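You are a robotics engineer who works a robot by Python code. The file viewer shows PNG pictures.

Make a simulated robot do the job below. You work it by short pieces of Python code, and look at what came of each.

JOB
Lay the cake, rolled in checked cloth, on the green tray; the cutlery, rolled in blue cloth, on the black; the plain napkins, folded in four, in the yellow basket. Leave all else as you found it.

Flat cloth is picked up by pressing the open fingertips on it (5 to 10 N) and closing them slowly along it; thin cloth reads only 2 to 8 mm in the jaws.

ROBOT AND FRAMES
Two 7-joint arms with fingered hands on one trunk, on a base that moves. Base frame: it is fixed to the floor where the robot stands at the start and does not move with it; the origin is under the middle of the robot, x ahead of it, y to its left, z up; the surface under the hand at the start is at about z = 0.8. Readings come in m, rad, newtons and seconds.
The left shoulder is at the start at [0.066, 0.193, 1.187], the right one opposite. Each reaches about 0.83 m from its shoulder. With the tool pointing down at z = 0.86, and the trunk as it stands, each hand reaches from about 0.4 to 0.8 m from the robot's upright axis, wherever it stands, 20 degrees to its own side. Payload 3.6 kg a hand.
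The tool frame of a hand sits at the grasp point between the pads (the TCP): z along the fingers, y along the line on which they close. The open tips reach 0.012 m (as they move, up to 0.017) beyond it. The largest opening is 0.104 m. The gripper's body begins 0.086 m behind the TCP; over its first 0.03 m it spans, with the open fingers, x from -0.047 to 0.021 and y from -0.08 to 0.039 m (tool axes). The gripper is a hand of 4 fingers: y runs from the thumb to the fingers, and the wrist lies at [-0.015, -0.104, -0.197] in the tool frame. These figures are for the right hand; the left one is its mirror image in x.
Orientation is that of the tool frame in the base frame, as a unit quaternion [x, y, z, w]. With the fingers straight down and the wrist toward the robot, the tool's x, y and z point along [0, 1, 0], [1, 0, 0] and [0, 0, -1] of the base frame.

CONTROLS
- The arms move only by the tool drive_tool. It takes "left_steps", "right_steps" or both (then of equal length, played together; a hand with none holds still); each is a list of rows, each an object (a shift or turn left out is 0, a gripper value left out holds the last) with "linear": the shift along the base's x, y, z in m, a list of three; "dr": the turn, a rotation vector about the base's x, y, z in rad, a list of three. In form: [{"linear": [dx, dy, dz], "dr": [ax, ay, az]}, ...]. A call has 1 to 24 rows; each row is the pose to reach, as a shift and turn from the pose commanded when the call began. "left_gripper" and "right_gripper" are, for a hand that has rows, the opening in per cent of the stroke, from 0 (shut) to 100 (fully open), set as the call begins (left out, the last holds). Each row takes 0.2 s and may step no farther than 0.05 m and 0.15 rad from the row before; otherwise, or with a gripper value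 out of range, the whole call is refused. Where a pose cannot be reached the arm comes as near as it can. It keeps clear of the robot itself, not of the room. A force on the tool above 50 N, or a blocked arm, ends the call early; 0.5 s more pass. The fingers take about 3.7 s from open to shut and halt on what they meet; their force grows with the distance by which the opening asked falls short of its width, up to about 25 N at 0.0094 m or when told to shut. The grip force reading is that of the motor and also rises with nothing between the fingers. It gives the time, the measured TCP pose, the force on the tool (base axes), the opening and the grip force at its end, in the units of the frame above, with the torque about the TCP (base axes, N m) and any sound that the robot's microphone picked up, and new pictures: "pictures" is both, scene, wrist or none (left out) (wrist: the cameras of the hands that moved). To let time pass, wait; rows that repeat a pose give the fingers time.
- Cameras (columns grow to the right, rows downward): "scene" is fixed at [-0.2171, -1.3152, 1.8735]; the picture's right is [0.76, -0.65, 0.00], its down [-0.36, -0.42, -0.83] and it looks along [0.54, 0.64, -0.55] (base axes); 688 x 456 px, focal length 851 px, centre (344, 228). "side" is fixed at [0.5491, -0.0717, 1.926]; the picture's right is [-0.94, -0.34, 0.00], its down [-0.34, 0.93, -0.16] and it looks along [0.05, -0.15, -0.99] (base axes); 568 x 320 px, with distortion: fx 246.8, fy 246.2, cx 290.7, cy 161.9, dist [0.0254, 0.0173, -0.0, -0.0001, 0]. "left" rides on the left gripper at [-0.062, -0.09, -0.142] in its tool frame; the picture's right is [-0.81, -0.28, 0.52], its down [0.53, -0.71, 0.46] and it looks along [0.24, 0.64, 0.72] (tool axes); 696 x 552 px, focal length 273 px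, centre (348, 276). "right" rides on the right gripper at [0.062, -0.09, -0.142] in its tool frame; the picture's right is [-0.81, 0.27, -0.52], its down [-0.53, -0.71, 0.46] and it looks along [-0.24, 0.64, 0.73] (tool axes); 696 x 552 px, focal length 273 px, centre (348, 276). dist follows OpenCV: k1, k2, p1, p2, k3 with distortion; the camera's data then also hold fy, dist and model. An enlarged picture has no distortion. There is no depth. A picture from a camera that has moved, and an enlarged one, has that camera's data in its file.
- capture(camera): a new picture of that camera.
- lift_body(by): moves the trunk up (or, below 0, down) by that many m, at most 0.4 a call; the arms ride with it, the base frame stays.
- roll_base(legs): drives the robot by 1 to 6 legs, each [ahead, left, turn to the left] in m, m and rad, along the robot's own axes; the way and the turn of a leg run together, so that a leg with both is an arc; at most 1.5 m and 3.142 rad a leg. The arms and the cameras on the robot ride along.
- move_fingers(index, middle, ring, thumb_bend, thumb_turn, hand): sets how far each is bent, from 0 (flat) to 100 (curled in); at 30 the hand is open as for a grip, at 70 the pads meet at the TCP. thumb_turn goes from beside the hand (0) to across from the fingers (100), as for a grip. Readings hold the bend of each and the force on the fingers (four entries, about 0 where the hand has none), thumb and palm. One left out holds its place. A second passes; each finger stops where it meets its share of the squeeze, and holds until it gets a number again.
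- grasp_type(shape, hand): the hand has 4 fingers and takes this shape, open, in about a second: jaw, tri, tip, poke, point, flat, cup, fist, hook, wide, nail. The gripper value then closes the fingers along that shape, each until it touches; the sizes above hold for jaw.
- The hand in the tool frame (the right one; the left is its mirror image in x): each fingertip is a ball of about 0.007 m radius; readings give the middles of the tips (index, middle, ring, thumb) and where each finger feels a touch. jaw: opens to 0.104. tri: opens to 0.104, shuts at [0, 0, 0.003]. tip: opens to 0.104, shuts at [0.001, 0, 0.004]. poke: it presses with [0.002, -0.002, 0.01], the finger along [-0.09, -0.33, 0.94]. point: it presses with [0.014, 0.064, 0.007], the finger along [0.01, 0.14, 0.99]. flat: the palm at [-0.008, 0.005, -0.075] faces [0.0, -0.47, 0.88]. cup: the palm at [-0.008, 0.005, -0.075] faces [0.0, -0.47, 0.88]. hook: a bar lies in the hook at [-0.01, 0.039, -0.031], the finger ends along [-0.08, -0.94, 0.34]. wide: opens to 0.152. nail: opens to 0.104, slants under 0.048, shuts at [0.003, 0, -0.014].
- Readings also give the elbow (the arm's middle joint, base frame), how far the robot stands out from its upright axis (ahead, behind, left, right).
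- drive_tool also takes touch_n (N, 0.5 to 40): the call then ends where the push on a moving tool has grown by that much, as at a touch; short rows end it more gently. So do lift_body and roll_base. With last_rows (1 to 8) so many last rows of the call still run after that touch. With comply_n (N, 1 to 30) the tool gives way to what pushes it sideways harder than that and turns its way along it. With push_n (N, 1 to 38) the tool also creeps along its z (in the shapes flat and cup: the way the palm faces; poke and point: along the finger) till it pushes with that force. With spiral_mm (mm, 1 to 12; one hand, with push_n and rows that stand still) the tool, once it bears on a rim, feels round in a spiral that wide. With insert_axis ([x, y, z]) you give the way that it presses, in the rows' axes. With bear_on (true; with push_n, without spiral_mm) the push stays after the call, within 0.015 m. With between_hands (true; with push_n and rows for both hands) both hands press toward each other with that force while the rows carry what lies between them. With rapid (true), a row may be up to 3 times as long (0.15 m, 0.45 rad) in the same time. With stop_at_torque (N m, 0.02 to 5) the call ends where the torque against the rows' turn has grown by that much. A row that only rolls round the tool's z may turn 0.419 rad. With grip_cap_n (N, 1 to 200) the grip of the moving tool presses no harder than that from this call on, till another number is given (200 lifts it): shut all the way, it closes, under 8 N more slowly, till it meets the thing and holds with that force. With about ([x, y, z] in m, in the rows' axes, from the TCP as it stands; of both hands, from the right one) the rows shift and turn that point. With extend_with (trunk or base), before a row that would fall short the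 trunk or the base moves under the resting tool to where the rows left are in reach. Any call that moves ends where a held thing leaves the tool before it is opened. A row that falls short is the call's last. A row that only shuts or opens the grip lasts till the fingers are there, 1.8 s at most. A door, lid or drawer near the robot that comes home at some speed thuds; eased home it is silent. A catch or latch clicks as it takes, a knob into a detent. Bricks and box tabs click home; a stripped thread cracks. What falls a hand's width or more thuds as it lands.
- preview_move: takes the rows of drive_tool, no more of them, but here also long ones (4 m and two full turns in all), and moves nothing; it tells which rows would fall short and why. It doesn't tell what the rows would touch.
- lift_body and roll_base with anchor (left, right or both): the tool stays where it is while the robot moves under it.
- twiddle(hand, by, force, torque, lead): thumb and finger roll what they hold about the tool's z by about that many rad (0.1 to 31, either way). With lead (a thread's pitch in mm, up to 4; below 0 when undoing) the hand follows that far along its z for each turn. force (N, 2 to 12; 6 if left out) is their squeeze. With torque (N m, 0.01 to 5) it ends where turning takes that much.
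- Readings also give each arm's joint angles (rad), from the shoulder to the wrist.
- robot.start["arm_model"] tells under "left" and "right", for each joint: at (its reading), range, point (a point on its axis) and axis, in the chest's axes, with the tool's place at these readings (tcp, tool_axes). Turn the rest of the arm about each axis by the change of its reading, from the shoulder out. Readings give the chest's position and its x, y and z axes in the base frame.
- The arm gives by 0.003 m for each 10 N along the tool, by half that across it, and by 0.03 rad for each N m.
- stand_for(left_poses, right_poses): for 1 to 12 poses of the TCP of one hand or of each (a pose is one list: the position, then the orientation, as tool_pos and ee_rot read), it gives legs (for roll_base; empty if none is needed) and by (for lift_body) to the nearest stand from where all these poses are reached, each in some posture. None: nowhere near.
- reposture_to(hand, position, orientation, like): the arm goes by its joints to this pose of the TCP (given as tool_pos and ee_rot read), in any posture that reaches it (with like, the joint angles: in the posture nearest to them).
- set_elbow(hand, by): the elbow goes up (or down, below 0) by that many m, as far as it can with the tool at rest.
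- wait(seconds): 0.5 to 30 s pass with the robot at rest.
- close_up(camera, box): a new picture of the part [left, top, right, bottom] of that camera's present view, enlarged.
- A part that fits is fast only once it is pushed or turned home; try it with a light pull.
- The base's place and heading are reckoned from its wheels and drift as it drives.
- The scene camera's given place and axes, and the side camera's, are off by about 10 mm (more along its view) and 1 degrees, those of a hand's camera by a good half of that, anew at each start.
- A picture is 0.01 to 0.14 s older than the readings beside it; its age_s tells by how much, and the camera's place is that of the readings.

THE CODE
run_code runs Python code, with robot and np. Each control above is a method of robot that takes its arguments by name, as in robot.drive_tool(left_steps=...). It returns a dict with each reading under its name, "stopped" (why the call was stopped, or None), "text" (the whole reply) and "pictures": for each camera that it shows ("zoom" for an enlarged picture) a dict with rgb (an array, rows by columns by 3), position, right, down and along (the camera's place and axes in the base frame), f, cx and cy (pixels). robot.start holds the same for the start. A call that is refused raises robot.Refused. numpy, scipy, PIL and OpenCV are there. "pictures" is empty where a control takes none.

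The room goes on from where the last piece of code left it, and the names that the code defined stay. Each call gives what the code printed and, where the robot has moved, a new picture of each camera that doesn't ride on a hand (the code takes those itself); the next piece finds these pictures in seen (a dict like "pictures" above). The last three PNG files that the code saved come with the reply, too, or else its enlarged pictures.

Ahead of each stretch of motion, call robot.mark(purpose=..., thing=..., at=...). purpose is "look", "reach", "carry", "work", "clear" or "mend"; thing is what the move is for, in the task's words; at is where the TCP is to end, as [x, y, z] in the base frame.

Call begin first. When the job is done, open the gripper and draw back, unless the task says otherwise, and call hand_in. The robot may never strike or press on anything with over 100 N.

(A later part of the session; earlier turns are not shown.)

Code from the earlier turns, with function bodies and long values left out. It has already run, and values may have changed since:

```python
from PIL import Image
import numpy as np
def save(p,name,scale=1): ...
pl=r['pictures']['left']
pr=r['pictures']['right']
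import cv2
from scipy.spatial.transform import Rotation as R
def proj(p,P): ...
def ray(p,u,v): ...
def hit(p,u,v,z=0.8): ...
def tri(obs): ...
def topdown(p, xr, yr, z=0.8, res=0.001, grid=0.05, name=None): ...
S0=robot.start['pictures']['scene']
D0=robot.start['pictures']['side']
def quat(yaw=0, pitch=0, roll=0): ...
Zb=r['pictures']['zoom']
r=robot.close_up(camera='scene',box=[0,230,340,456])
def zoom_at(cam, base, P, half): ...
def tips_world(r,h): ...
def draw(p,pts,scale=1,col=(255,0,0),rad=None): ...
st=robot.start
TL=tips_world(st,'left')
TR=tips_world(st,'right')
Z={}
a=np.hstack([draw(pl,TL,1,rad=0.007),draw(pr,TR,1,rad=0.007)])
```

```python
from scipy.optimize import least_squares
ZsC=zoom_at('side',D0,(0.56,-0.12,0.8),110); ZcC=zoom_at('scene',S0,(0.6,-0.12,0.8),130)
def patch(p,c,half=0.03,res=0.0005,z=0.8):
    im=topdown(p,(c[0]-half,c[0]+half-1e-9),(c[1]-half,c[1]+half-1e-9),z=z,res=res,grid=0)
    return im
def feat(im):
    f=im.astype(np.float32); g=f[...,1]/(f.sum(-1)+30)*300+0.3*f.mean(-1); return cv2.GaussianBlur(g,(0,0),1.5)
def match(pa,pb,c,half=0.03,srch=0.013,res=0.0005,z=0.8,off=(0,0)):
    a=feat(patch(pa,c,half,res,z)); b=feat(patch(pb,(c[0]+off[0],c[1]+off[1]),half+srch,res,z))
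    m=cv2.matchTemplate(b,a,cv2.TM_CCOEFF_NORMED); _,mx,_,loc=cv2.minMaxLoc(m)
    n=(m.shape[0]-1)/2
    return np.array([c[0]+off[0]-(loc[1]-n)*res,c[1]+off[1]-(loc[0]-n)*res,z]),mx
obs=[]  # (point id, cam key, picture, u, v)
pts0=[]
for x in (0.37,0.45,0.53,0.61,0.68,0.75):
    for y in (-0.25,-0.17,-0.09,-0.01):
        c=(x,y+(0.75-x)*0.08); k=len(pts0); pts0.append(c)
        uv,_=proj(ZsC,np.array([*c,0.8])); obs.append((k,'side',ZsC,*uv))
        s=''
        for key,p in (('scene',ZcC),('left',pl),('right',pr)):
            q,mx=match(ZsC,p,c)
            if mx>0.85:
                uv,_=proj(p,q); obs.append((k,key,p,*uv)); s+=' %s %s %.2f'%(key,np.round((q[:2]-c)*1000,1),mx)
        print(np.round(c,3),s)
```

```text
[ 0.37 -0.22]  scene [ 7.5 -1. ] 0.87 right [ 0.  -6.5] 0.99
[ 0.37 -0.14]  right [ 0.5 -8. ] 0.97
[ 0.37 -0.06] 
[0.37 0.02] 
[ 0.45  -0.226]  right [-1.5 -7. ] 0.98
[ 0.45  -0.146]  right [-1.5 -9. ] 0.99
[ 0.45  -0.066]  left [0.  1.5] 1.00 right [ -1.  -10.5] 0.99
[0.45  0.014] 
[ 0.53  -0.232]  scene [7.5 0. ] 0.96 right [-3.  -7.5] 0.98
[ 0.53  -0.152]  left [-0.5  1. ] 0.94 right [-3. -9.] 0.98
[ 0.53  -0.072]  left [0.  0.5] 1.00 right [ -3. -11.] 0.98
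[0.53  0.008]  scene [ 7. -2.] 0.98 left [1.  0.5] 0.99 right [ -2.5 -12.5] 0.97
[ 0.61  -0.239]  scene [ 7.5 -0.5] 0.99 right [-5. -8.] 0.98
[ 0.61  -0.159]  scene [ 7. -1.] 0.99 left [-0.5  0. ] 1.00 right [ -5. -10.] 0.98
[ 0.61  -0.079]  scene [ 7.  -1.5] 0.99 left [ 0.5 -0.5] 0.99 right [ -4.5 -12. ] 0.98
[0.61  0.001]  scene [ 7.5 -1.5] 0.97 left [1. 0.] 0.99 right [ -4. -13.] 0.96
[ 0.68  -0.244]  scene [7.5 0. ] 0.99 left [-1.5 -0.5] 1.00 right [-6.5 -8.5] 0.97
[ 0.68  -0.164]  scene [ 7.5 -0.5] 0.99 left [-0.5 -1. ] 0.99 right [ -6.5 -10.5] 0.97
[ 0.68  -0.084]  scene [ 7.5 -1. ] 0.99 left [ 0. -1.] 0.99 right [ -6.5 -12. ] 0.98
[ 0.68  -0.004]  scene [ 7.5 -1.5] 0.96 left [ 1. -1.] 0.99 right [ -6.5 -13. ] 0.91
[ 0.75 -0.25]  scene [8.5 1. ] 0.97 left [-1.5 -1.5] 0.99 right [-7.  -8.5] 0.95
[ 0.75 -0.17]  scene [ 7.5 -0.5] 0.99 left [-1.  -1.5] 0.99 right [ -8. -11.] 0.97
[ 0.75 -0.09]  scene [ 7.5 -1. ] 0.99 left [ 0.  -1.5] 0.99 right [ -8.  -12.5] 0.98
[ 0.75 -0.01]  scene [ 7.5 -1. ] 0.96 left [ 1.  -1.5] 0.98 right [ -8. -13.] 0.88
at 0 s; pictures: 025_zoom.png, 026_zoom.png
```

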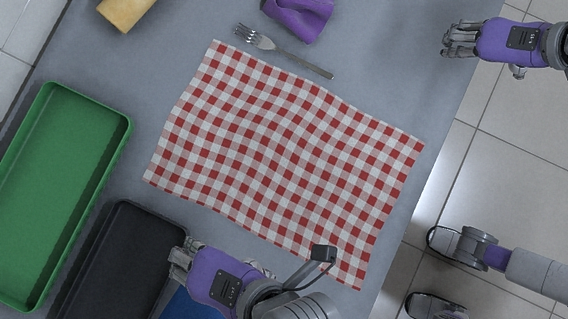

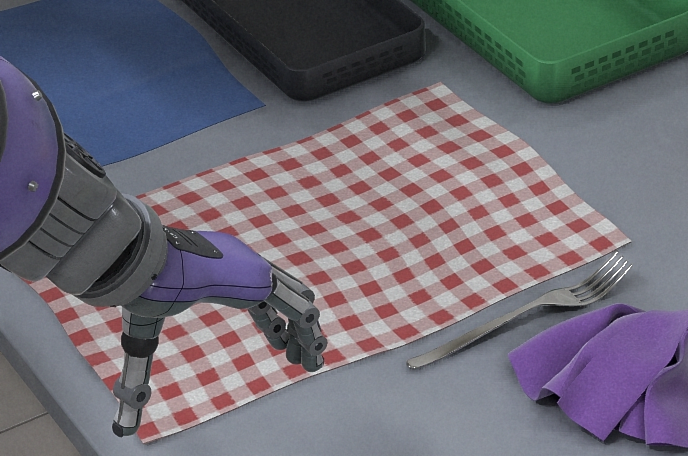

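```python
CAL={k:np.zeros(6) for k in ('scene','side','left','right')}
def cor(p,key,c=None):
    c=CAL[key] if c is None else c
    M=np.stack([p['right'],p['down'],p['along']],1)
    U,_,Vt=np.linalg.svd(M); M=U@Vt
    M2=M@R.from_rotvec(c[3:]).as_matrix()
    q=dict(p); q['position']=p['position']+M@c[:3]; q['right'],q['down'],q['along']=M2[:,0],M2[:,1],M2[:,2]
    return q
known=[('scene',Z['sceneL'],TL[3],205,274,2.5),('scene',Z['sceneL'],TL[0],502,175,2.5),('scene',Z['sceneR'],TR[3],185,316,2.5),('scene',Z['sceneR'],TR[0],599,171,2.5),
 ('side',Z['sideL'],TL[3],490/1.3,264/1.3,2),('side',Z['sideR'],TR[3],476/1.3,243/1.3,2),
 ('left',pl,TL[3],371,428,2),('left',pl,TL[0],330,262,1.5),('right',pr,TR[3],320,422,2),('right',pr,TR[0],364,261,1.5)]
keys=['scene','side','left','right']
def res(v):
    C={k:v[6*i:6*i+6] for i,k in enumerate(keys)}; z=v[24]; P=v[25:].reshape(-1,2); out=[]
    for k,key,p,u,w in obs:
        uv,_=proj(cor(p,key,C[key]),np.array([*P[k],z])); out+=list((uv-[u,w])/0.5)
    for key,p,X,u,w,s in known:
        uv,_=proj(cor(p,key,C[key]),X); out+=list((uv-[u,w])/s)
    for k in keys:
        s=1 if k in('scene','side') else 0.55
        out+=list(C[k][:3]/(0.007*s))+list(C[k][3:]/(0.01*s))
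    out.append((z-0.801)/0.01); out+=list(((P-np.array(pts0))/0.1).ravel())
    return np.array(out)
v0=np.concatenate([np.zeros(24),[0.801],np.array(pts0).ravel()])
sol=least_squares(res,v0,loss='soft_l1',x_scale=0.01)
for i,k in enumerate(keys): CAL[k]=sol.x[6*i:6*i+6].copy(); print(k,np.round(CAL[k][:3]*1000,1),np.round(np.degrees(CAL[k][3:]),2))
print('z',sol.x[24],'rms',np.sqrt(np.mean(sol.fun**2)), 'shift',(sol.x[25:].reshape(-1,2)-pts0).mean(0))
ZT=0.80
Zk=zoom_at('side',D0,(0.8,-0.38,0.8),60)
topdown(cor(Zk,'side'),(0.48,1.05),(-0.6,-0.15),z=0.832,res=0.0006,grid=0.05,name='z1.png')
Zk2=zoom_at('scene',S0,(0.9,-0.33,0.83),58); save(Zk2,'z2.png')
Zt=zoom_at('side',D0,(0.72,0.15,0.8),130)
topdown(cor(Zt,'side'),(0.3,1.1),(-0.3,0.6),z=0.80,res=0.001,grid=0.05,name='z3.png')
```

```text
scene [ 0.8  1.4 -4.9] [-0.07 -0.17  0.33]
side [-4.4  1.7  1.3] [0.21 0.33 0.13]
left [ 2.4 -1.1 -0.9] [-0.18  0.01 -0.37]
right [ 0.1 -1.4 -6. ] [ 0.25 -0.14  0.02]
z 0.8014184291748742 rms 2.2098887241785965 shift [-0.00074701 -0.00299648]
at 0 s; pictures: z1.png, z2.png, z3.png
```

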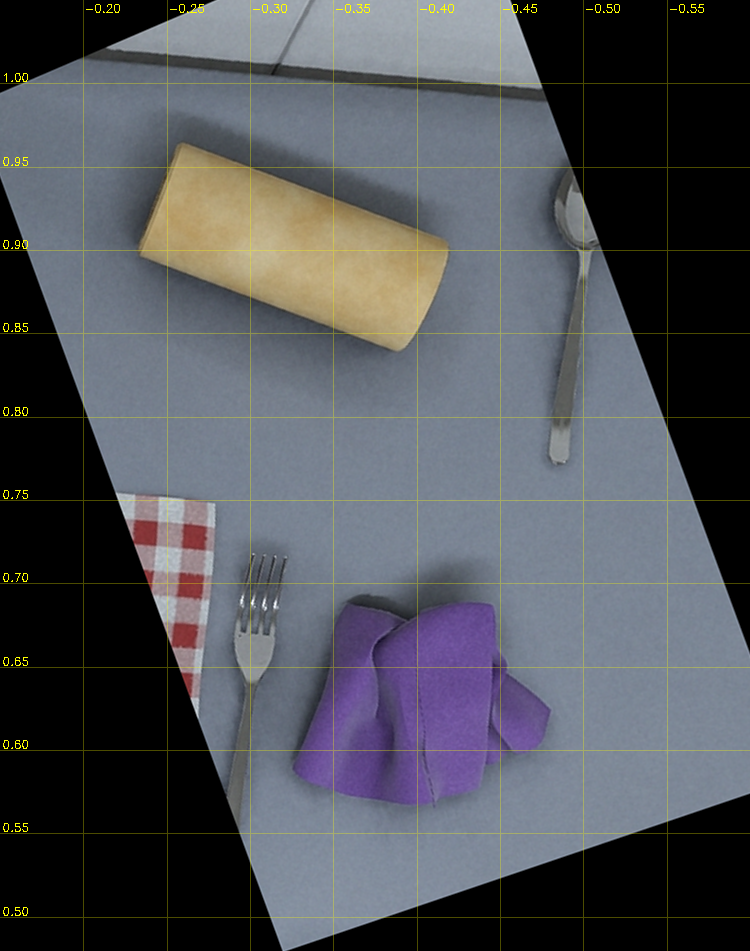

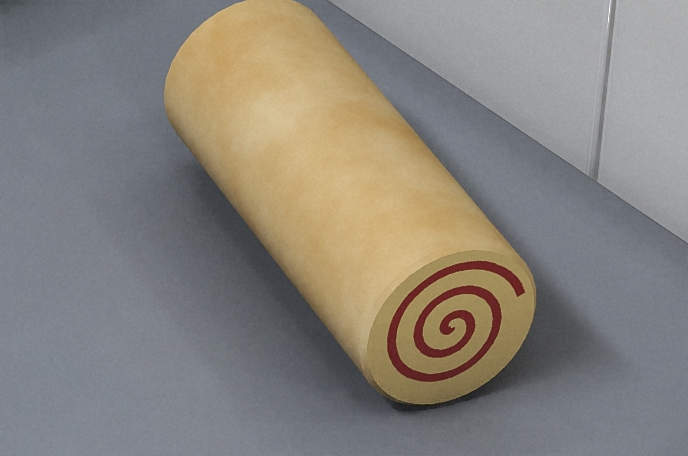

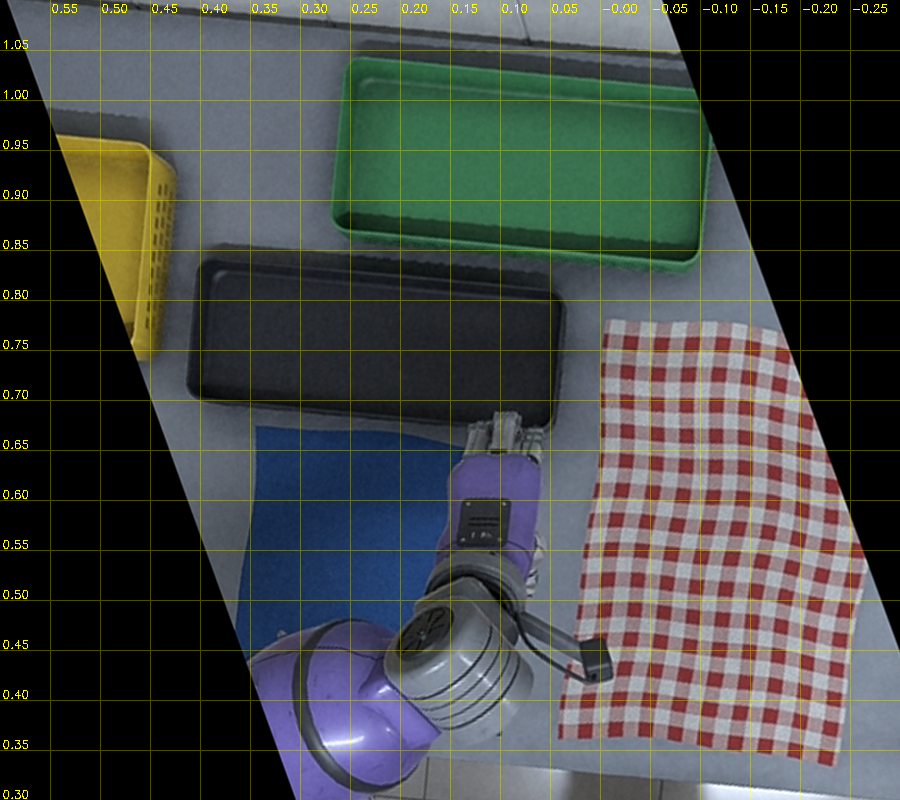

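```python
from scipy.interpolate import PchipInterpolator
LAST=dict(robot.start)
def upd(r):
    global LAST
    LAST=dict(LAST); LAST.update({k:v for k,v in r.items() if k!='pictures'}); return r
def pose(h): return np.array(LAST[h+'_tool_pos'],float),R.from_quat(LAST[h+'_ee_rot'])
def ypr(Rm):
    B=R.from_matrix(np.array([[0,1,0],[1,0,0],[0,0,-1]]).T)
    e=(Rm*B.inv()).as_euler('ZXY',degrees=True); return np.round([e[0],e[2],e[1]],1)  # yaw, pitch, roll
def show(r,hands=('left','right')):
    print('t',r.get('clock'),'stopped:',r.get('stopped'),'base',r.get('robot x, y, heading'))
    for h in hands:
        print(' ',h,'pos',r[h+'_tool_pos'],'ypr',ypr(R.from_quat(r[h+'_ee_rot'])),'F',r[h+'_wrist_force'],'open',r[h+'_opening'],'grip',r[h+'_finger_force'],r.get(h+'_finger forces'),'elbow',r[h+'_elbow'])
    std=('clock','left_','right_','trunk travel','robot x','stands out','chest ','at ')
    for l in r['text'].split('\n'):
        if l.strip() and not l.startswith(std): print('  >',l)
def curve(h,wps,start=None):
    p0,R0=pose(h) if start is None else start
    P=[np.zeros(3)];V=[np.zeros(3)];Rp=R0
    for p,Rm in wps:
        Rm=Rp if Rm is None else Rm; Rp=Rm
        P.append(np.array(p,float)-p0); v=(Rm*R0.inv()).as_rotvec()
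        a=np.linalg.norm(v)
        if a>1e-6:
            v2=v*(a-2*np.pi)/a
            if np.linalg.norm(v2-V[-1])<np.linalg.norm(v-V[-1]): v=v2
        V.append(v)
    P=np.array(P);V=np.array(V)
    d=np.maximum(np.maximum(np.linalg.norm(np.diff(P,axis=0),axis=1),np.linalg.norm(np.diff(V,axis=0),axis=1)/3),1e-4)
    return P,V,d
def make_rows(spec,step=0.035,n=None,ease=True,sync=False):
    cs={h:curve(h,w) for h,w in spec.items()}
    if sync:
        dm=np.max([c[2] for c in cs.values()],axis=0); cs={h:(c[0],c[1],dm) for h,c in cs.items()}
    L=max(c[2].sum() for c in cs.values())
    if n is None: n=int(np.ceil(L/step))+(2 if ease else 0)
    n=max(n,1)
    while True:
        w=np.ones(n)
        if ease and n>=4: w[0]=0.4;w[1]=0.8;w[-1]=0.3;w[-2]=0.65
        s=np.cumsum(w)/w.sum(); out={}; ok=True
        for h,(P,V,d) in cs.items():
            t=np.r_[0,np.cumsum(d)]/d.sum()
            Pi=PchipInterpolator(t,P)(s); Vi=PchipInterpolator(t,V)(s)
            dp=np.linalg.norm(np.diff(np.vstack([np.zeros(3),Pi]),axis=0),axis=1).max()
            dv=np.linalg.norm(np.diff(np.vstack([np.zeros(3),Vi]),axis=0),axis=1).max()
            if dp>0.049 or dv>0.147: ok=False
            out[h+'_steps']=[{'linear':[float(x) for x in a],'dr':[float(x) for x in b]} for a,b in zip(Pi,Vi)]
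        if ok: return out
        n+=1
def go(spec,step=0.035,n=None,ease=True,sync=False,hold=0,preview=False,quiet=False,**kw):
    rows=make_rows(spec,step,n,ease,sync)
    N=len(next(iter(rows.values())))
    if N+hold>24 and n is None:
        rows=make_rows(spec,step,24-hold,ease,sync); N=len(next(iter(rows.values())))
    for k in rows: rows[k]=rows[k]+[rows[k][-1]]*hold
    assert N+hold<=24,N
    if preview:
        r=robot.preview_move(**rows); print(N,'rows:',r['text']); return r
    r=upd(robot.drive_tool(**rows,**kw))
    if not quiet: show(r,[h for h in spec])
    return r
def emu(stand,p,Rm):
    # pose as it would be relative to the robot at 'stand', put in front of the robot as it stands now
    x,y,a=stand; x0,y0,a0=LAST['robot x, y, heading']
    Rz=R.from_euler('z',a0-a); q=Rz.apply(np.array(p,float)-[x,y,0])+[x0,y0,0]
    return q,Rz*Rm
def prev(stand,h,wps):
    p0,R0=pose(h); rows=[]
    for p,Rm in wps:
        q,Q=emu(stand,p,Rm) if stand is not None else (np.array(p,float),Rm)
        rows.append({'linear':[float(v) for v in q-p0],'dr':[float(v) for v in (Q*R0.inv()).as_rotvec()]})
    r=robot.preview_move(**{h+'_steps':rows}); print(h,stand,'->',r['text'][:700]); return r
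TA=np.radians(-4.6)
for sx in (0.16,0.2):
    prev((sx,-0.11,TA),'right',[((0.88,-0.32,0.93),quat(-20.5)),((0.902,-0.326,0.825),quat(-20.5)),((0.9,-0.326,0.95),quat(-20.5))])
for sx in (-0.06,0.0):
    prev((sx,-0.07,TA),'right',[((0.53,-0.115,0.9),quat(-5)),((0.53,-0.115,0.825),quat(-5)),((0.45,-0.2,0.92),quat(-5)),((0.355,-0.215,0.81),quat(-5)),((0.45,-0.22,0.95),quat(-5)),((0.57,-0.235,0.82),quat(-5)),((0.76,-0.14,0.825),quat(-5))])
    prev((sx,-0.07,TA),'left',[((0.378,0.02,0.81),quat(-5)),((0.47,0.015,0.95),quat(-5)),((0.59,0.0,0.82),quat(-5))])
```

```text
right (0.16, -0.11, np.float64(-0.08028514559173916)) -> right hand would fall short: row 2 (row 2: the arm is stretched; short by 0.017 m and 0.0 rad; another posture of the arm reaches the last pose; with extend_with the robot looks for a place from which the rows are in reach)
right fingertips at the last pose, as now bent (base frame): [[0.812, -0.168, 0.947], [0.809, -0.184, 0.946], [0.804, -0.201, 0.95], [0.698, -0.141, 0.948]]
right (0.2, -0.11, np.float64(-0.08028514559173916)) -> every row is in reach
right fingertips at the last pose, as now bent (base frame): [[0.772, -0.171, 0.947], [0.769, -0.187, 0.946], [0.764, -0.204, 0.95], [0.658, -0.144, 0.948]]
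right (-0.06, -0.07, np.float64(-0.08028514559173916)) -> right hand would fall short: row 1, 7 (row 1: joint 4 at its end (1 is at the shoulder); short by 0.451 m and 0.017 rad; no clear posture reaches the last pose from here; it does with the base 0.1 m ahead and 0.0 to the left and the trunk moved by -0.15; with extend_with the robot looks for a place from which the rows are in reach)
right fingertips at the last pose, as now bent (base frame): [[0.881, 0.0, 0.822], [0.882, -0.017, 0.821], [0.882, -0.034, 0.825], [0.764, -0.005, 0.823]]
left (-0.06, -0.07, np.float64(-0.08028514559173916)) -> every row is in reach
left fingertips at the last pose, as now bent (base frame): [[0.701, 0.114, 0.817], [0.702, 0.131, 0.816], [0.703, 0.148, 0.82], [0.584, 0.121, 0.818]]
right (0.0, -0.07, np.float64(-0.08028514559173916)) -> right hand would fall short: row 1, 7 (row 1: joint 4 at its end (1 is at the shoulder); short by 0.421 m and 0.017 rad; the last pose is in reach with the trunk moved by -0.15 m; with extend_with the robot looks for a place from which the rows are in reach)
right fingertips at the last pose, as now bent (base frame): [[0.822, -0.005, 0.822], [0.822, -0.022, 0.821], [0.822, -0.039, 0.825], [0.704, -0.01, 0.823]]
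left (0.0, -0.07, np.float64(-0.08028514559173916)) -> every row is in reach
left fingertips at the last pose, as now bent (base frame): [[0.641, 0.11, 0.817], [0.642, 0.126, 0.816], [0.643, 0.143, 0.82], [0.524, 0.117, 0.818]]
at 0 s; pictures: scene, side
```

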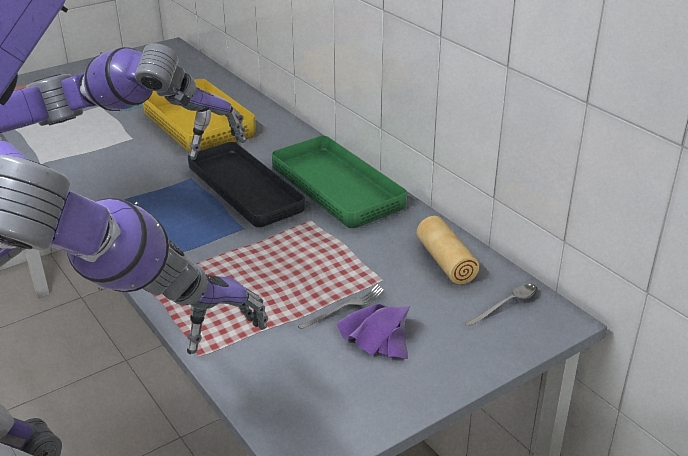

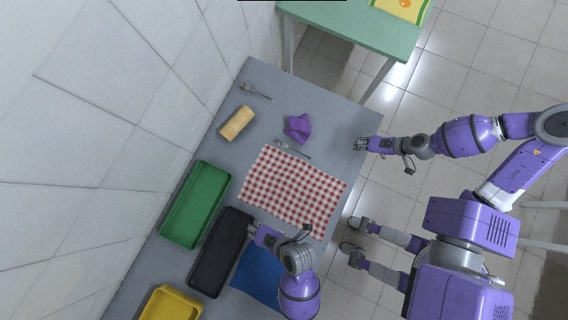

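```python
def leg_to(x,y,a):
    x0,y0,a0=LAST['robot x, y, heading']; th=a-a0
    d=R.from_euler('z',-a0).apply([x-x0,y-y0,0])[:2]
    if abs(th)>1e-4:
        V=np.array([[np.sin(th),-(1-np.cos(th))],[1-np.cos(th),np.sin(th)]])/th; d=np.linalg.solve(V,d)
    return [float(d[0]),float(d[1]),float(th)]
def base_to(x,y,a,**kw):
    r=upd(robot.roll_base(legs=[leg_to(x,y,a)],**kw)); show(r); print('  chest',r['chest position'],'stands out',r['stands out']); return r
robot.mark(purpose='reach',thing='the cake',at=[0.902,-0.326,0.825])
r=base_to(0.21,-0.087,TA)
wp=[((0.72,-0.42,0.96),quat(-14)),((0.885,-0.322,0.935),quat(-20.5))]
go({'right':wp},preview=True)
```

```text
t 2.1 stopped: None base [0.2174, -0.0839, -0.079]
  left pos [0.7994, -0.0958, 1.0456] ypr [-4.8  0.   0. ] F [-0.1, 0.0, 0.0] open 0.1038 grip 0.0 [0.0, 0.1, 0.0, 0.1, 0.1, 0.1] elbow [0.597, 0.175, 1.129]
  right pos [0.5038, -0.48, 0.9533] ypr [-4.8  0.1  0.1] F [0.2, 0.2, 0.0] open 0.1038 grip 0.0 [0.0, 0.0, 0.0, 0.1, 0.0, 0.1] elbow [0.207, -0.538, 1.362]
  chest [0.2659, -0.092, 1.1963] stands out [0.66, 0.26, 0.36, 0.52]
14 rows: every row is in reach
right fingertips at the last pose, as now bent (base frame): [[0.941, -0.336, 0.932], [0.936, -0.353, 0.931], [0.93, -0.369, 0.935], [0.829, -0.301, 0.933]]
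at 2 s; pictures: scene, side
```

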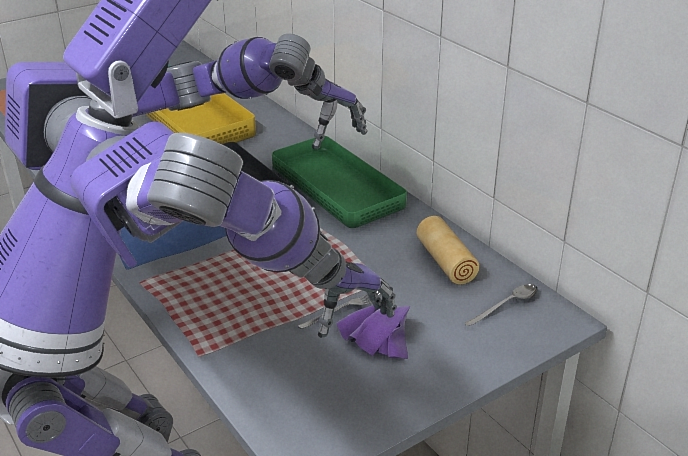

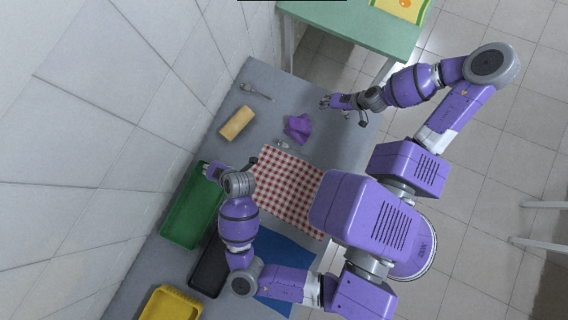

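```python
def cap(cam): return robot.capture(camera=cam)['pictures'][cam]
pr1=cap('right'); pl1=cap('left')
zz=zoom_at('right',pr1,(0.63,-0.40,0.82),110); save(zz,'z1.png',1.4)
Image.fromarray(np.hstack([pl1['rgb'],pr1['rgb']]).astype(np.uint8)).save('z2.png')
ref=cor(ZsC,'side')
for c in [(0.45,-0.226),(0.53,-0.232),(0.61,-0.239),(0.68,-0.244),(0.75,-0.25),(0.53,-0.15),(0.68,-0.16),(0.75,-0.17),(0.75,-0.09)]:
    s=''
    for key,p in (('left',pl1),('right',pr1)):
        q,mx=match(ref,cor(p,key),c,z=0.8014)
        if mx>0.85: s+=' %s %s %.2f'%(key,np.round((q[:2]-c)*1000,1),mx)
    print(c,s)
topdown(cor(pl1,'left'),(0.7,1.1),(-0.55,0.3),z=0.832,res=0.0008,name='z3.png')
```

```text
(0.45, -0.226) 
(0.53, -0.232) 
(0.61, -0.239)  right [ 1.5 -2. ] 0.98
(0.68, -0.244)  right [ 1.5 -2. ] 0.99
(0.75, -0.25)  left [ 1.  -2.5] 1.00 right [ 2. -2.] 0.98
(0.53, -0.15) 
(0.68, -0.16)  left [ 1.5 -2. ] 0.99 right [ 1.5 -2.5] 0.99
(0.75, -0.17)  left [ 1.5 -2.5] 1.00 right [ 1.5 -2.5] 0.99
(0.75, -0.09)  left [ 1.5 -2.5] 1.00 right [ 2.  -2.5] 0.99
at 2 s; pictures: z1.png, z2.png, z3.png
```

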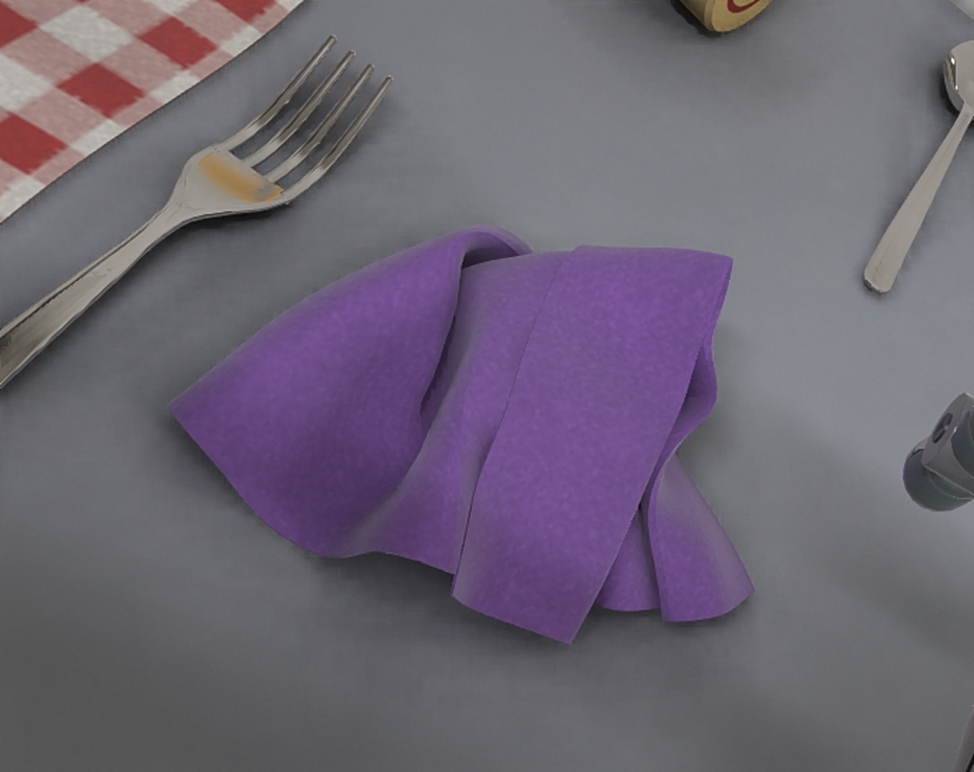

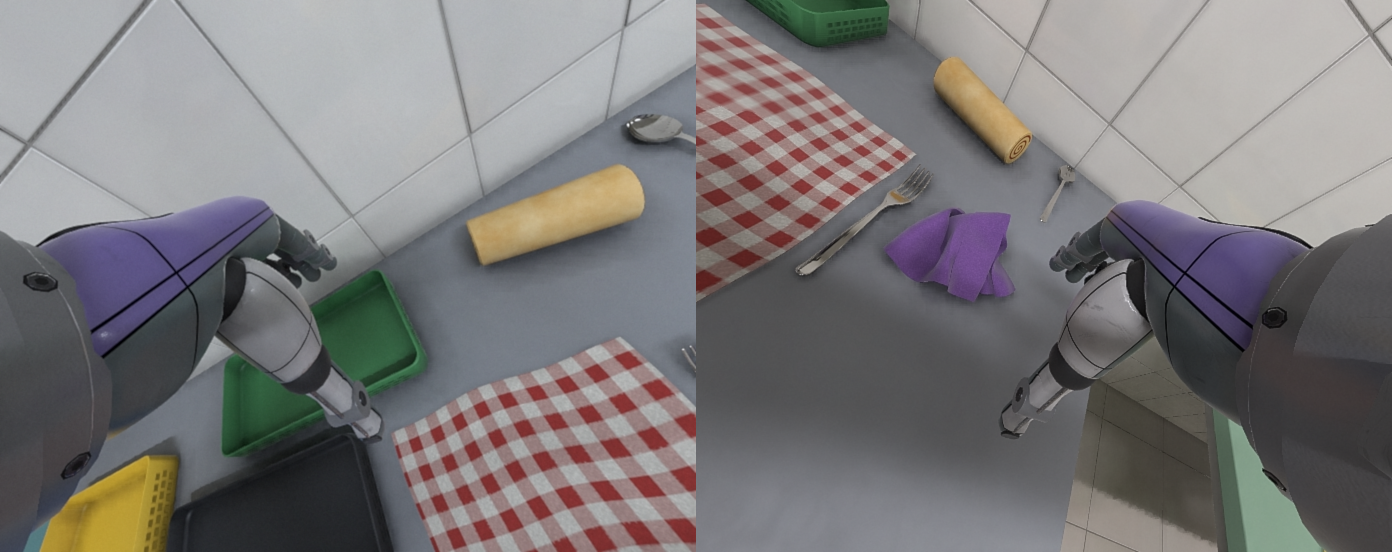

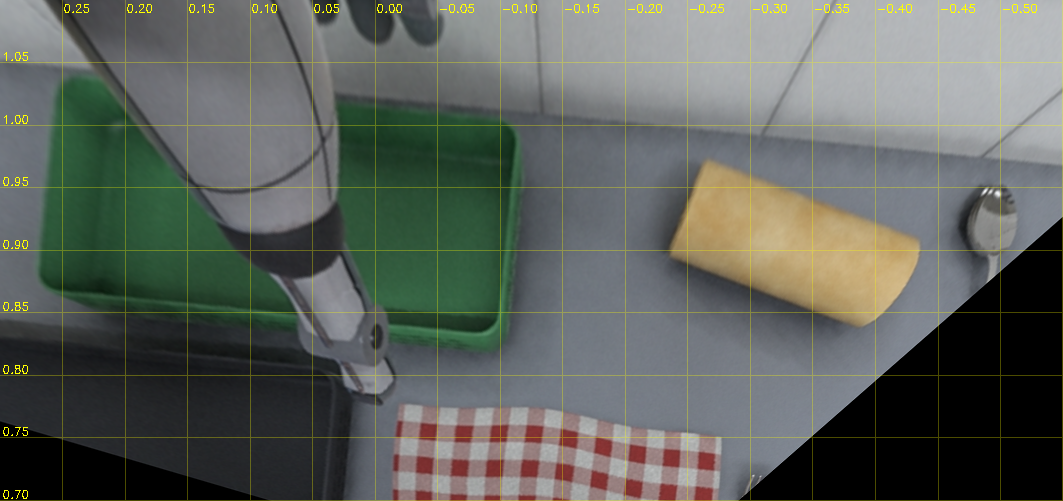

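```python
robot.mark(purpose='reach',thing='the cake',at=[0.905,-0.324,0.827])
r=go({'right':[((0.72,-0.41,0.965),quat(-14)),((0.885,-0.33,0.945),quat(-20.5)),((0.905,-0.324,0.895),quat(-20.5))]},pictures='wrist')
p=cor(r['pictures']['right'],'right')
def cyl_pts(c,yaw,rad=0.0335,L=0.169,n=24):
    ax=R.from_euler('z',yaw,degrees=True).apply([0,1,0]); fw=R.from_euler('z',yaw,degrees=True).apply([1,0,0])
    return [np.array(c)+s*L/2*ax+rad*(np.cos(a)*fw+np.sin(a)*np.array([0,0,1])) for s in(-1,1) for a in np.linspace(0,2*np.pi,n,endpoint=False)]
Image.fromarray(draw(p,cyl_pts((0.9035,-0.328,0.8335),-20.5),1.5)).save('z1.png')
```

```text
t 6.2 stopped: None base [0.2177, -0.084, -0.079]
  right pos [0.905, -0.3238, 0.8954] ypr [-20.4   0.1  -0.2] F [0.0, 0.0, 0.2] open 0.1038 grip 0.0 [0.0, 0.0, 0.1, 0.1, 0.1, 0.0] elbow [0.53, -0.392, 1.054]
  > right joints allow a turn about the tool's z of: [0.873, -1.222]
at 6 s; pictures: scene, side, z1.png
```

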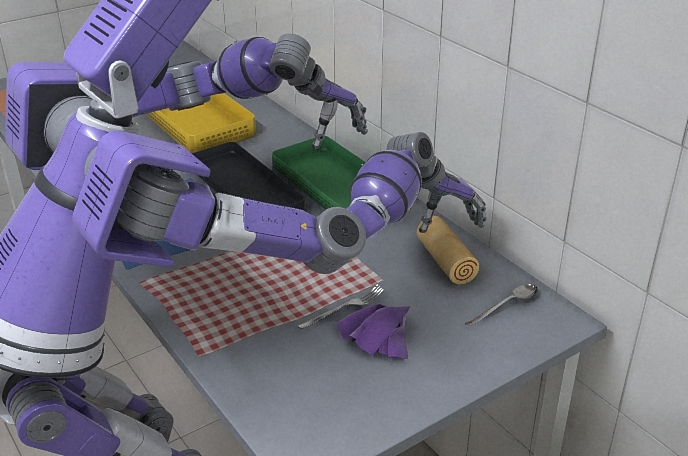

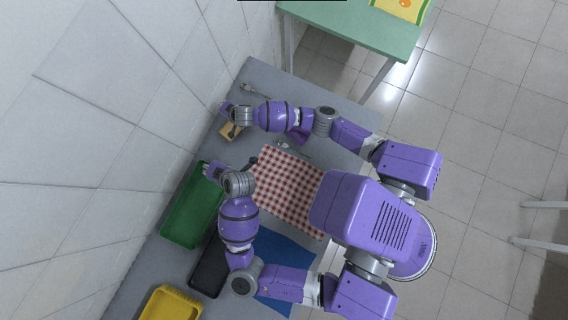

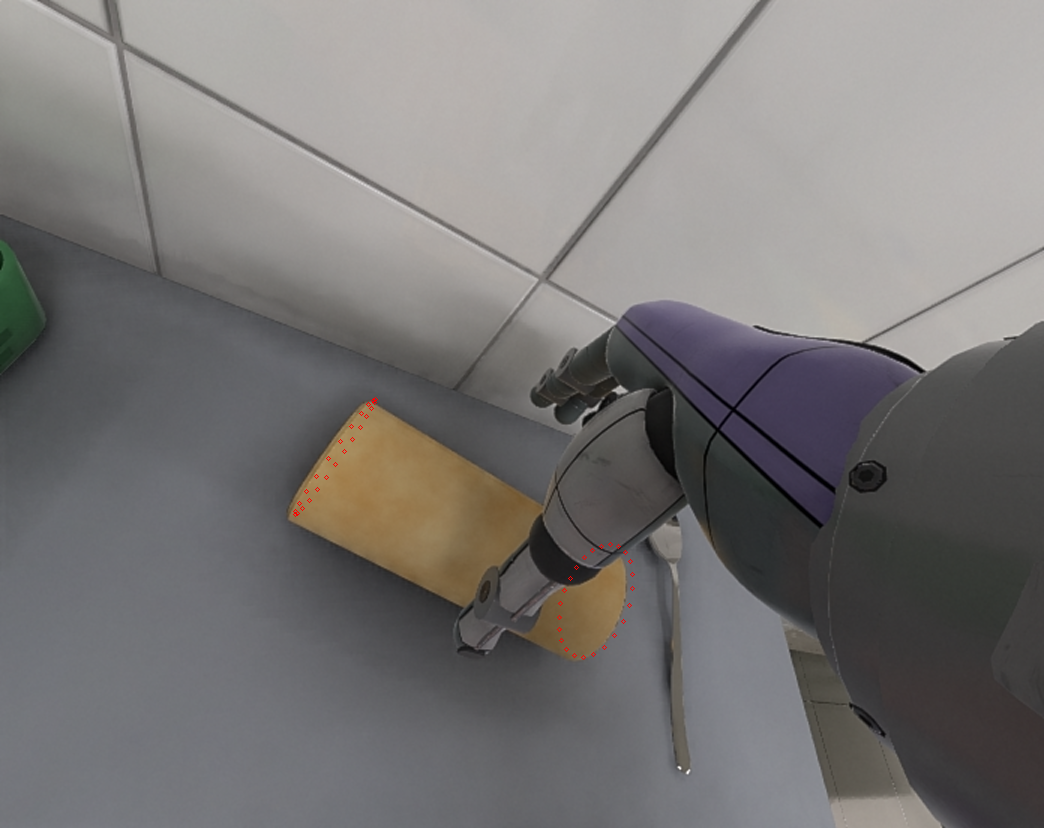

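```python
r=go({'right':[((0.903,-0.321,0.828),quat(-20.5))]},step=0.025)
still={'linear':[0,0,0],'dr':[0,0,0]}
r=upd(robot.drive_tool(right_steps=[still]*2,right_gripper=0,grip_cap_n=4,pictures='wrist')); show(r,['right'])
print(r['text'])
save(r['pictures']['right'],'z1.png',1.3)
```

```text
t 7.6 stopped: None base [0.2177, -0.084, -0.079]
  right pos [0.9029, -0.3207, 0.828] ypr [-20.4  -0.1   0.3] F [0.0, 0.1, 0.0] open 0.1038 grip 0.1 [0.0, 0.0, 0.0, 0.0, 0.0, 0.0] elbow [0.521, -0.38, 1.029]
  > right joints allow a turn about the tool's z of: [0.698, -1.047]
t 9.8 stopped: None base [0.2177, -0.084, -0.079]
  right pos [0.9028, -0.3211, 0.8283] ypr [-20.5  -0.2   0.3] F [-0.3, 0.1, 0.0] open 0.0609 grip 4.3 [1.8, 0.7, 0.3, 0.0, 3.2, 0.0] elbow [0.521, -0.38, 1.029]
  > right joints allow a turn about the tool's z of: [0.698, -1.047]
clock: 9.8
left_tool_pos: [0.7993, -0.0957, 1.0459]
left_ee_rot: [0.736, 0.677, 0.0, 0.0]
left_wrist_force: [-0.1, 0.1, -0.1]
left_mean force: [-0.14, 0.08, -0.02]
left_ft_torque: [-0.02, -0.01, 0.01]
left_opening: 0.1038
left_finger_force: 0.1
left_shape: jaw
left_bend: [30.0, 30.0, 30.0, 30.0, 97.0]
left_finger forces: [0.1, 0.0, 0.0, 0.1, 0.0, 0.0]
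left_fingertips: [[-0.0062, 0.0583, 0.0029], [0.0109, 0.0592, 0.0037], [0.0283, 0.06, 0.0005], [0.0006, -0.0584, 0.0021]]
left_joint angles: [1.789, 0.41, -1.066, 1.723, 0.785, -1.71, 1.04]
left_elbow: [0.598, 0.175, 1.129]
right_tool_pos: [0.9028, -0.3211, 0.8283]
right_ee_rot: [0.822, 0.57, 0.003, 0.0]
right_wrist_force: [-0.3, 0.1, 0.0]
right_mean force: [-0.04, 0.07, 0.01]
right_ft_torque: [-0.01, 0.0, 0.01]
right_opening: 0.0609
right_finger_force: 4.3
right_shape: jaw
right_bend: [47.0, 47.0, 46.0, 46.0, 99.0]
right_finger forces: [1.8, 0.7, 0.3, 0.0, 3.2, 0.0]
right_fingertips: [[0.0057, 0.037, 0.0044], [-0.0104, 0.038, 0.0045], [-0.0269, 0.0383, -0.0001], [0.0004, -0.0392, 0.003]]
right_touch: [[0.0062, 0.0322, 0.0023], [-0.0106, 0.0315, 0.0023], -, [-0.0006, -0.0335, 0.0009]]
right_joint angles: [1.422, 0.307, -0.831, 0.991, 0.363, -1.143, 0.801]
right_elbow: [0.521, -0.38, 1.029]
right joints allow a turn about the tool's z of: [0.698, -1.047]
trunk travel left (down, up): [-0.42, 0.116]
robot x, y, heading: [0.2177, -0.084, -0.079]
stands out: [0.77, 0.26, 0.36, 0.34]
chest position: [0.2658, -0.0918, 1.1962]
chest axes: [[0.8916, -0.0741, -0.4467], [0.0828, 0.9966, 0.0], [0.4451, -0.037, 0.8947]]
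at 10 s; pictures: scene, side, z1.png
```

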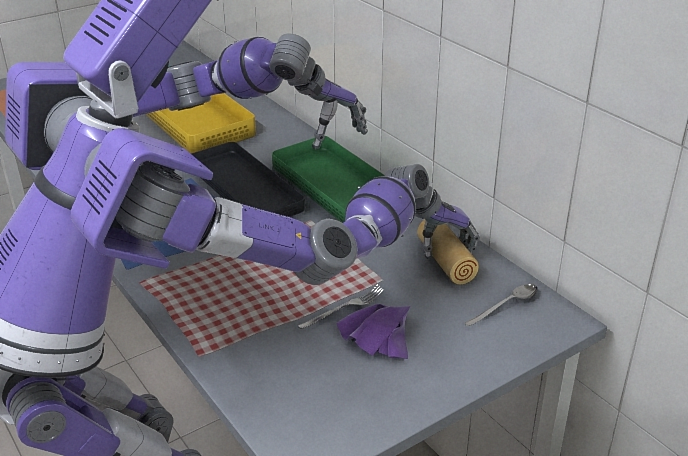

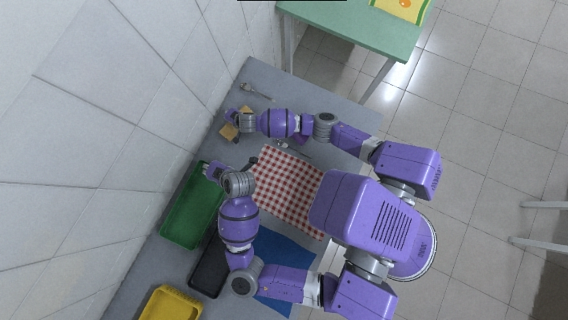

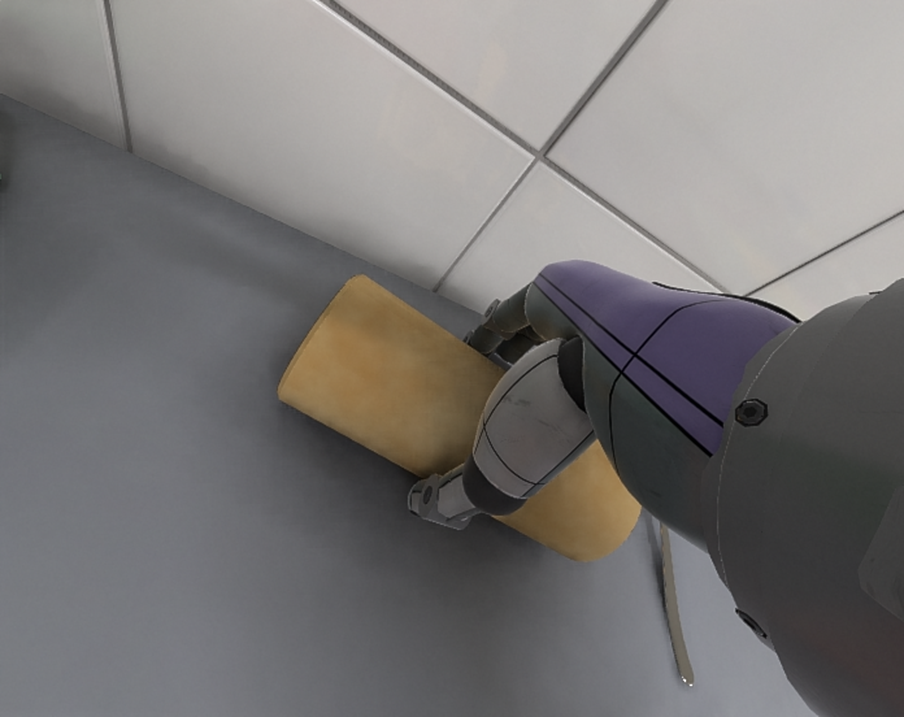

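```python
robot.mark(purpose='carry',thing='the cake',at=[0.53,-0.112,0.83])
r=go({'right':[((0.902,-0.321,0.85),quat(-20.5)),((0.885,-0.31,0.885),quat(-19))]},step=0.015,pictures='wrist')
print(r['right_touch'] if 'right_touch' in r else None, r['right_ft_torque'])
save(r['pictures']['right'],'z1.png',1.3)
```

```text
t 11.6 stopped: None base [0.2177, -0.084, -0.079]
  right pos [0.8852, -0.3099, 0.8844] ypr [-19.1  -0.2  -0.1] F [0.0, 0.2, -2.7] open 0.0585 grip 4.3 [1.8, 0.9, 0.0, 0.0, 2.6, 0.0] elbow [0.517, -0.399, 1.035]
  > right joints allow a turn about the tool's z of: [1.047, -1.396]
[[0.0053, 0.0302, 0.0019], [-0.0099, 0.0306, 0.0023], None, [0.0004, -0.0312, 0.0035]] [0.0, -0.02, 0.0]
at 12 s; pictures: scene, side, z1.png
```

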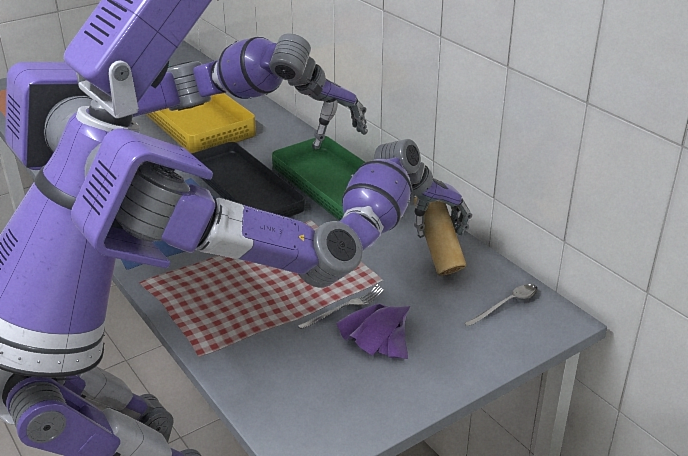

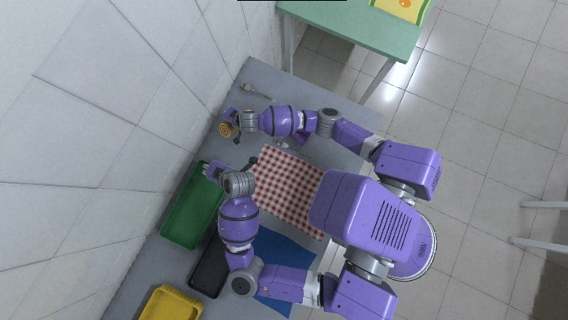

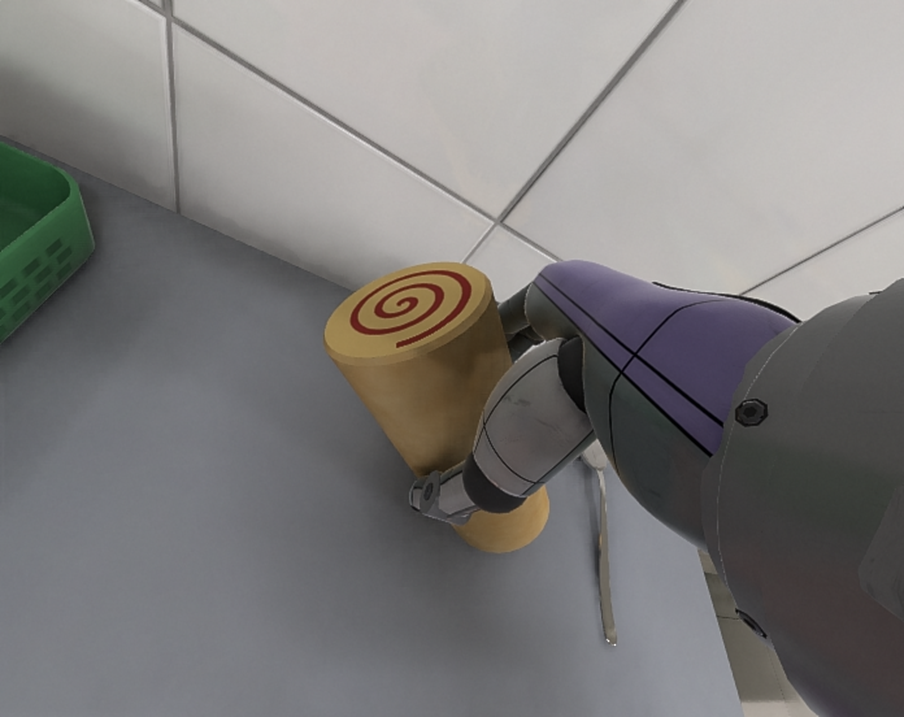

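```python
za=zoom_at('scene',S0,(0.89,-0.32,0.87),70); zb=zoom_at('side',D0,(0.89,-0.32,0.87),48); pr2=cap('right')
save(za,'z1.png',1.3); save(zb,'z2.png',1.5)
```

```text
at 12 s; pictures: z1.png, z2.png
```

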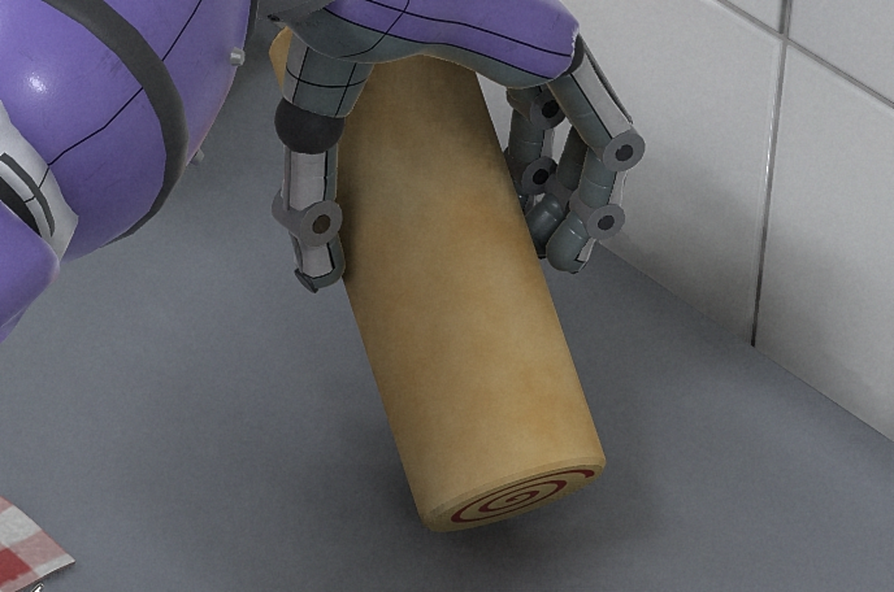

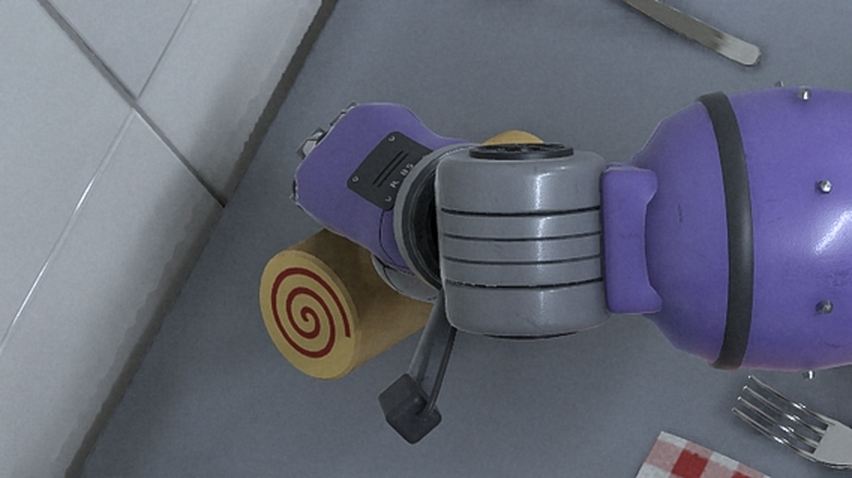

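```python
DR=np.array([0.0015,-0.0023,0])
def fx(p,key):
    q=cor(p,key); q['position']=q['position']+DR; return q
up,e=tri([(fx(zb,'side'),308/1.5,314/1.5),(cor(pr2,'right'),408/1.3,306/1.3)]); print(up,e)
ps=fx(za,'scene'); d=ray(ps,517/1.3,497/1.3)
ts=np.linspace(1,2.2,2400); Pp=ps['position']+ts[:,None]*d; dist=np.linalg.norm(Pp-up,axis=1)
for i in np.where(np.diff(np.sign(dist-0.169)))[0]: print(Pp[i])
lo=Pp[np.where(np.diff(np.sign(dist-0.169)))[0][0]]
ax=(up-lo)/0.169; print('tilt',np.degrees(np.arcsin(ax[2])),'centre',(up+lo)/2,'lowest',lo[2]-0.033*np.sqrt(1-ax[2]**2))
p0,R0=pose('right'); print('centre in tool',R0.inv().apply((up+lo)/2-p0))
```

```text
[ 0.90811    -0.25766227  0.93211975] [6.592769270798091e-05, 6.592769270810154e-05]
[ 0.85571593 -0.38575843  0.83491449]
[ 0.90718243 -0.34090025  0.78506324]
tilt 35.112169549414986 centre [ 0.88191297 -0.32171035  0.88351712] lowest 0.807919584083836
centre in tool [-0.01223335  0.00076076  0.00091373]
at 12 s; pictures: none, as the robot has not moved
```

```python
wr=[((0.85,-0.26,0.90),quat(-14,0,-10)),((0.76,-0.128,0.885),quat(-5.7,0,-28))]
wl=[((0.76,0.03,1.03),quat(-5.7)),((0.66,0.14,0.97),quat(-5.7))]
go({'right':wr,'left':wl},step=0.02,preview=True)
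prev((0.0,-0.068,TA),'right',[((0.6,-0.2,0.9),quat(-5.7,0,-10)),((0.54,-0.11,0.885),quat(-5.7,0,-28)),((0.54,-0.11,0.83),quat(-5.7,0,-33))]);
```

```text
17 rows: every row is in reach
left fingertips at the last pose, as now bent (base frame): [[0.717, 0.129, 0.967], [0.719, 0.145, 0.966], [0.722, 0.162, 0.97], [0.601, 0.146, 0.968]]
right fingertips at the last pose, as now bent (base frame): [[0.795, -0.128, 0.879], [0.794, -0.142, 0.886], [0.795, -0.155, 0.898], [0.723, -0.126, 0.883]]
right (0.0, -0.068, np.float64(-0.08028514559173916)) -> right hand would fall short: row 2, 3 (row 2: the arm would meet the other arm; short by 0.058 m and 0.157 rad; another posture of the arm reaches the last pose; with extend_with the robot looks for a place from which the rows are in reach)
right fingertips at the last pose, as now bent (base frame): [[0.792, -0.126, 0.823], [0.792, -0.139, 0.832], [0.793, -0.152, 0.845], [0.72, -0.123, 0.828]]
at 12 s; pictures: scene, side
```

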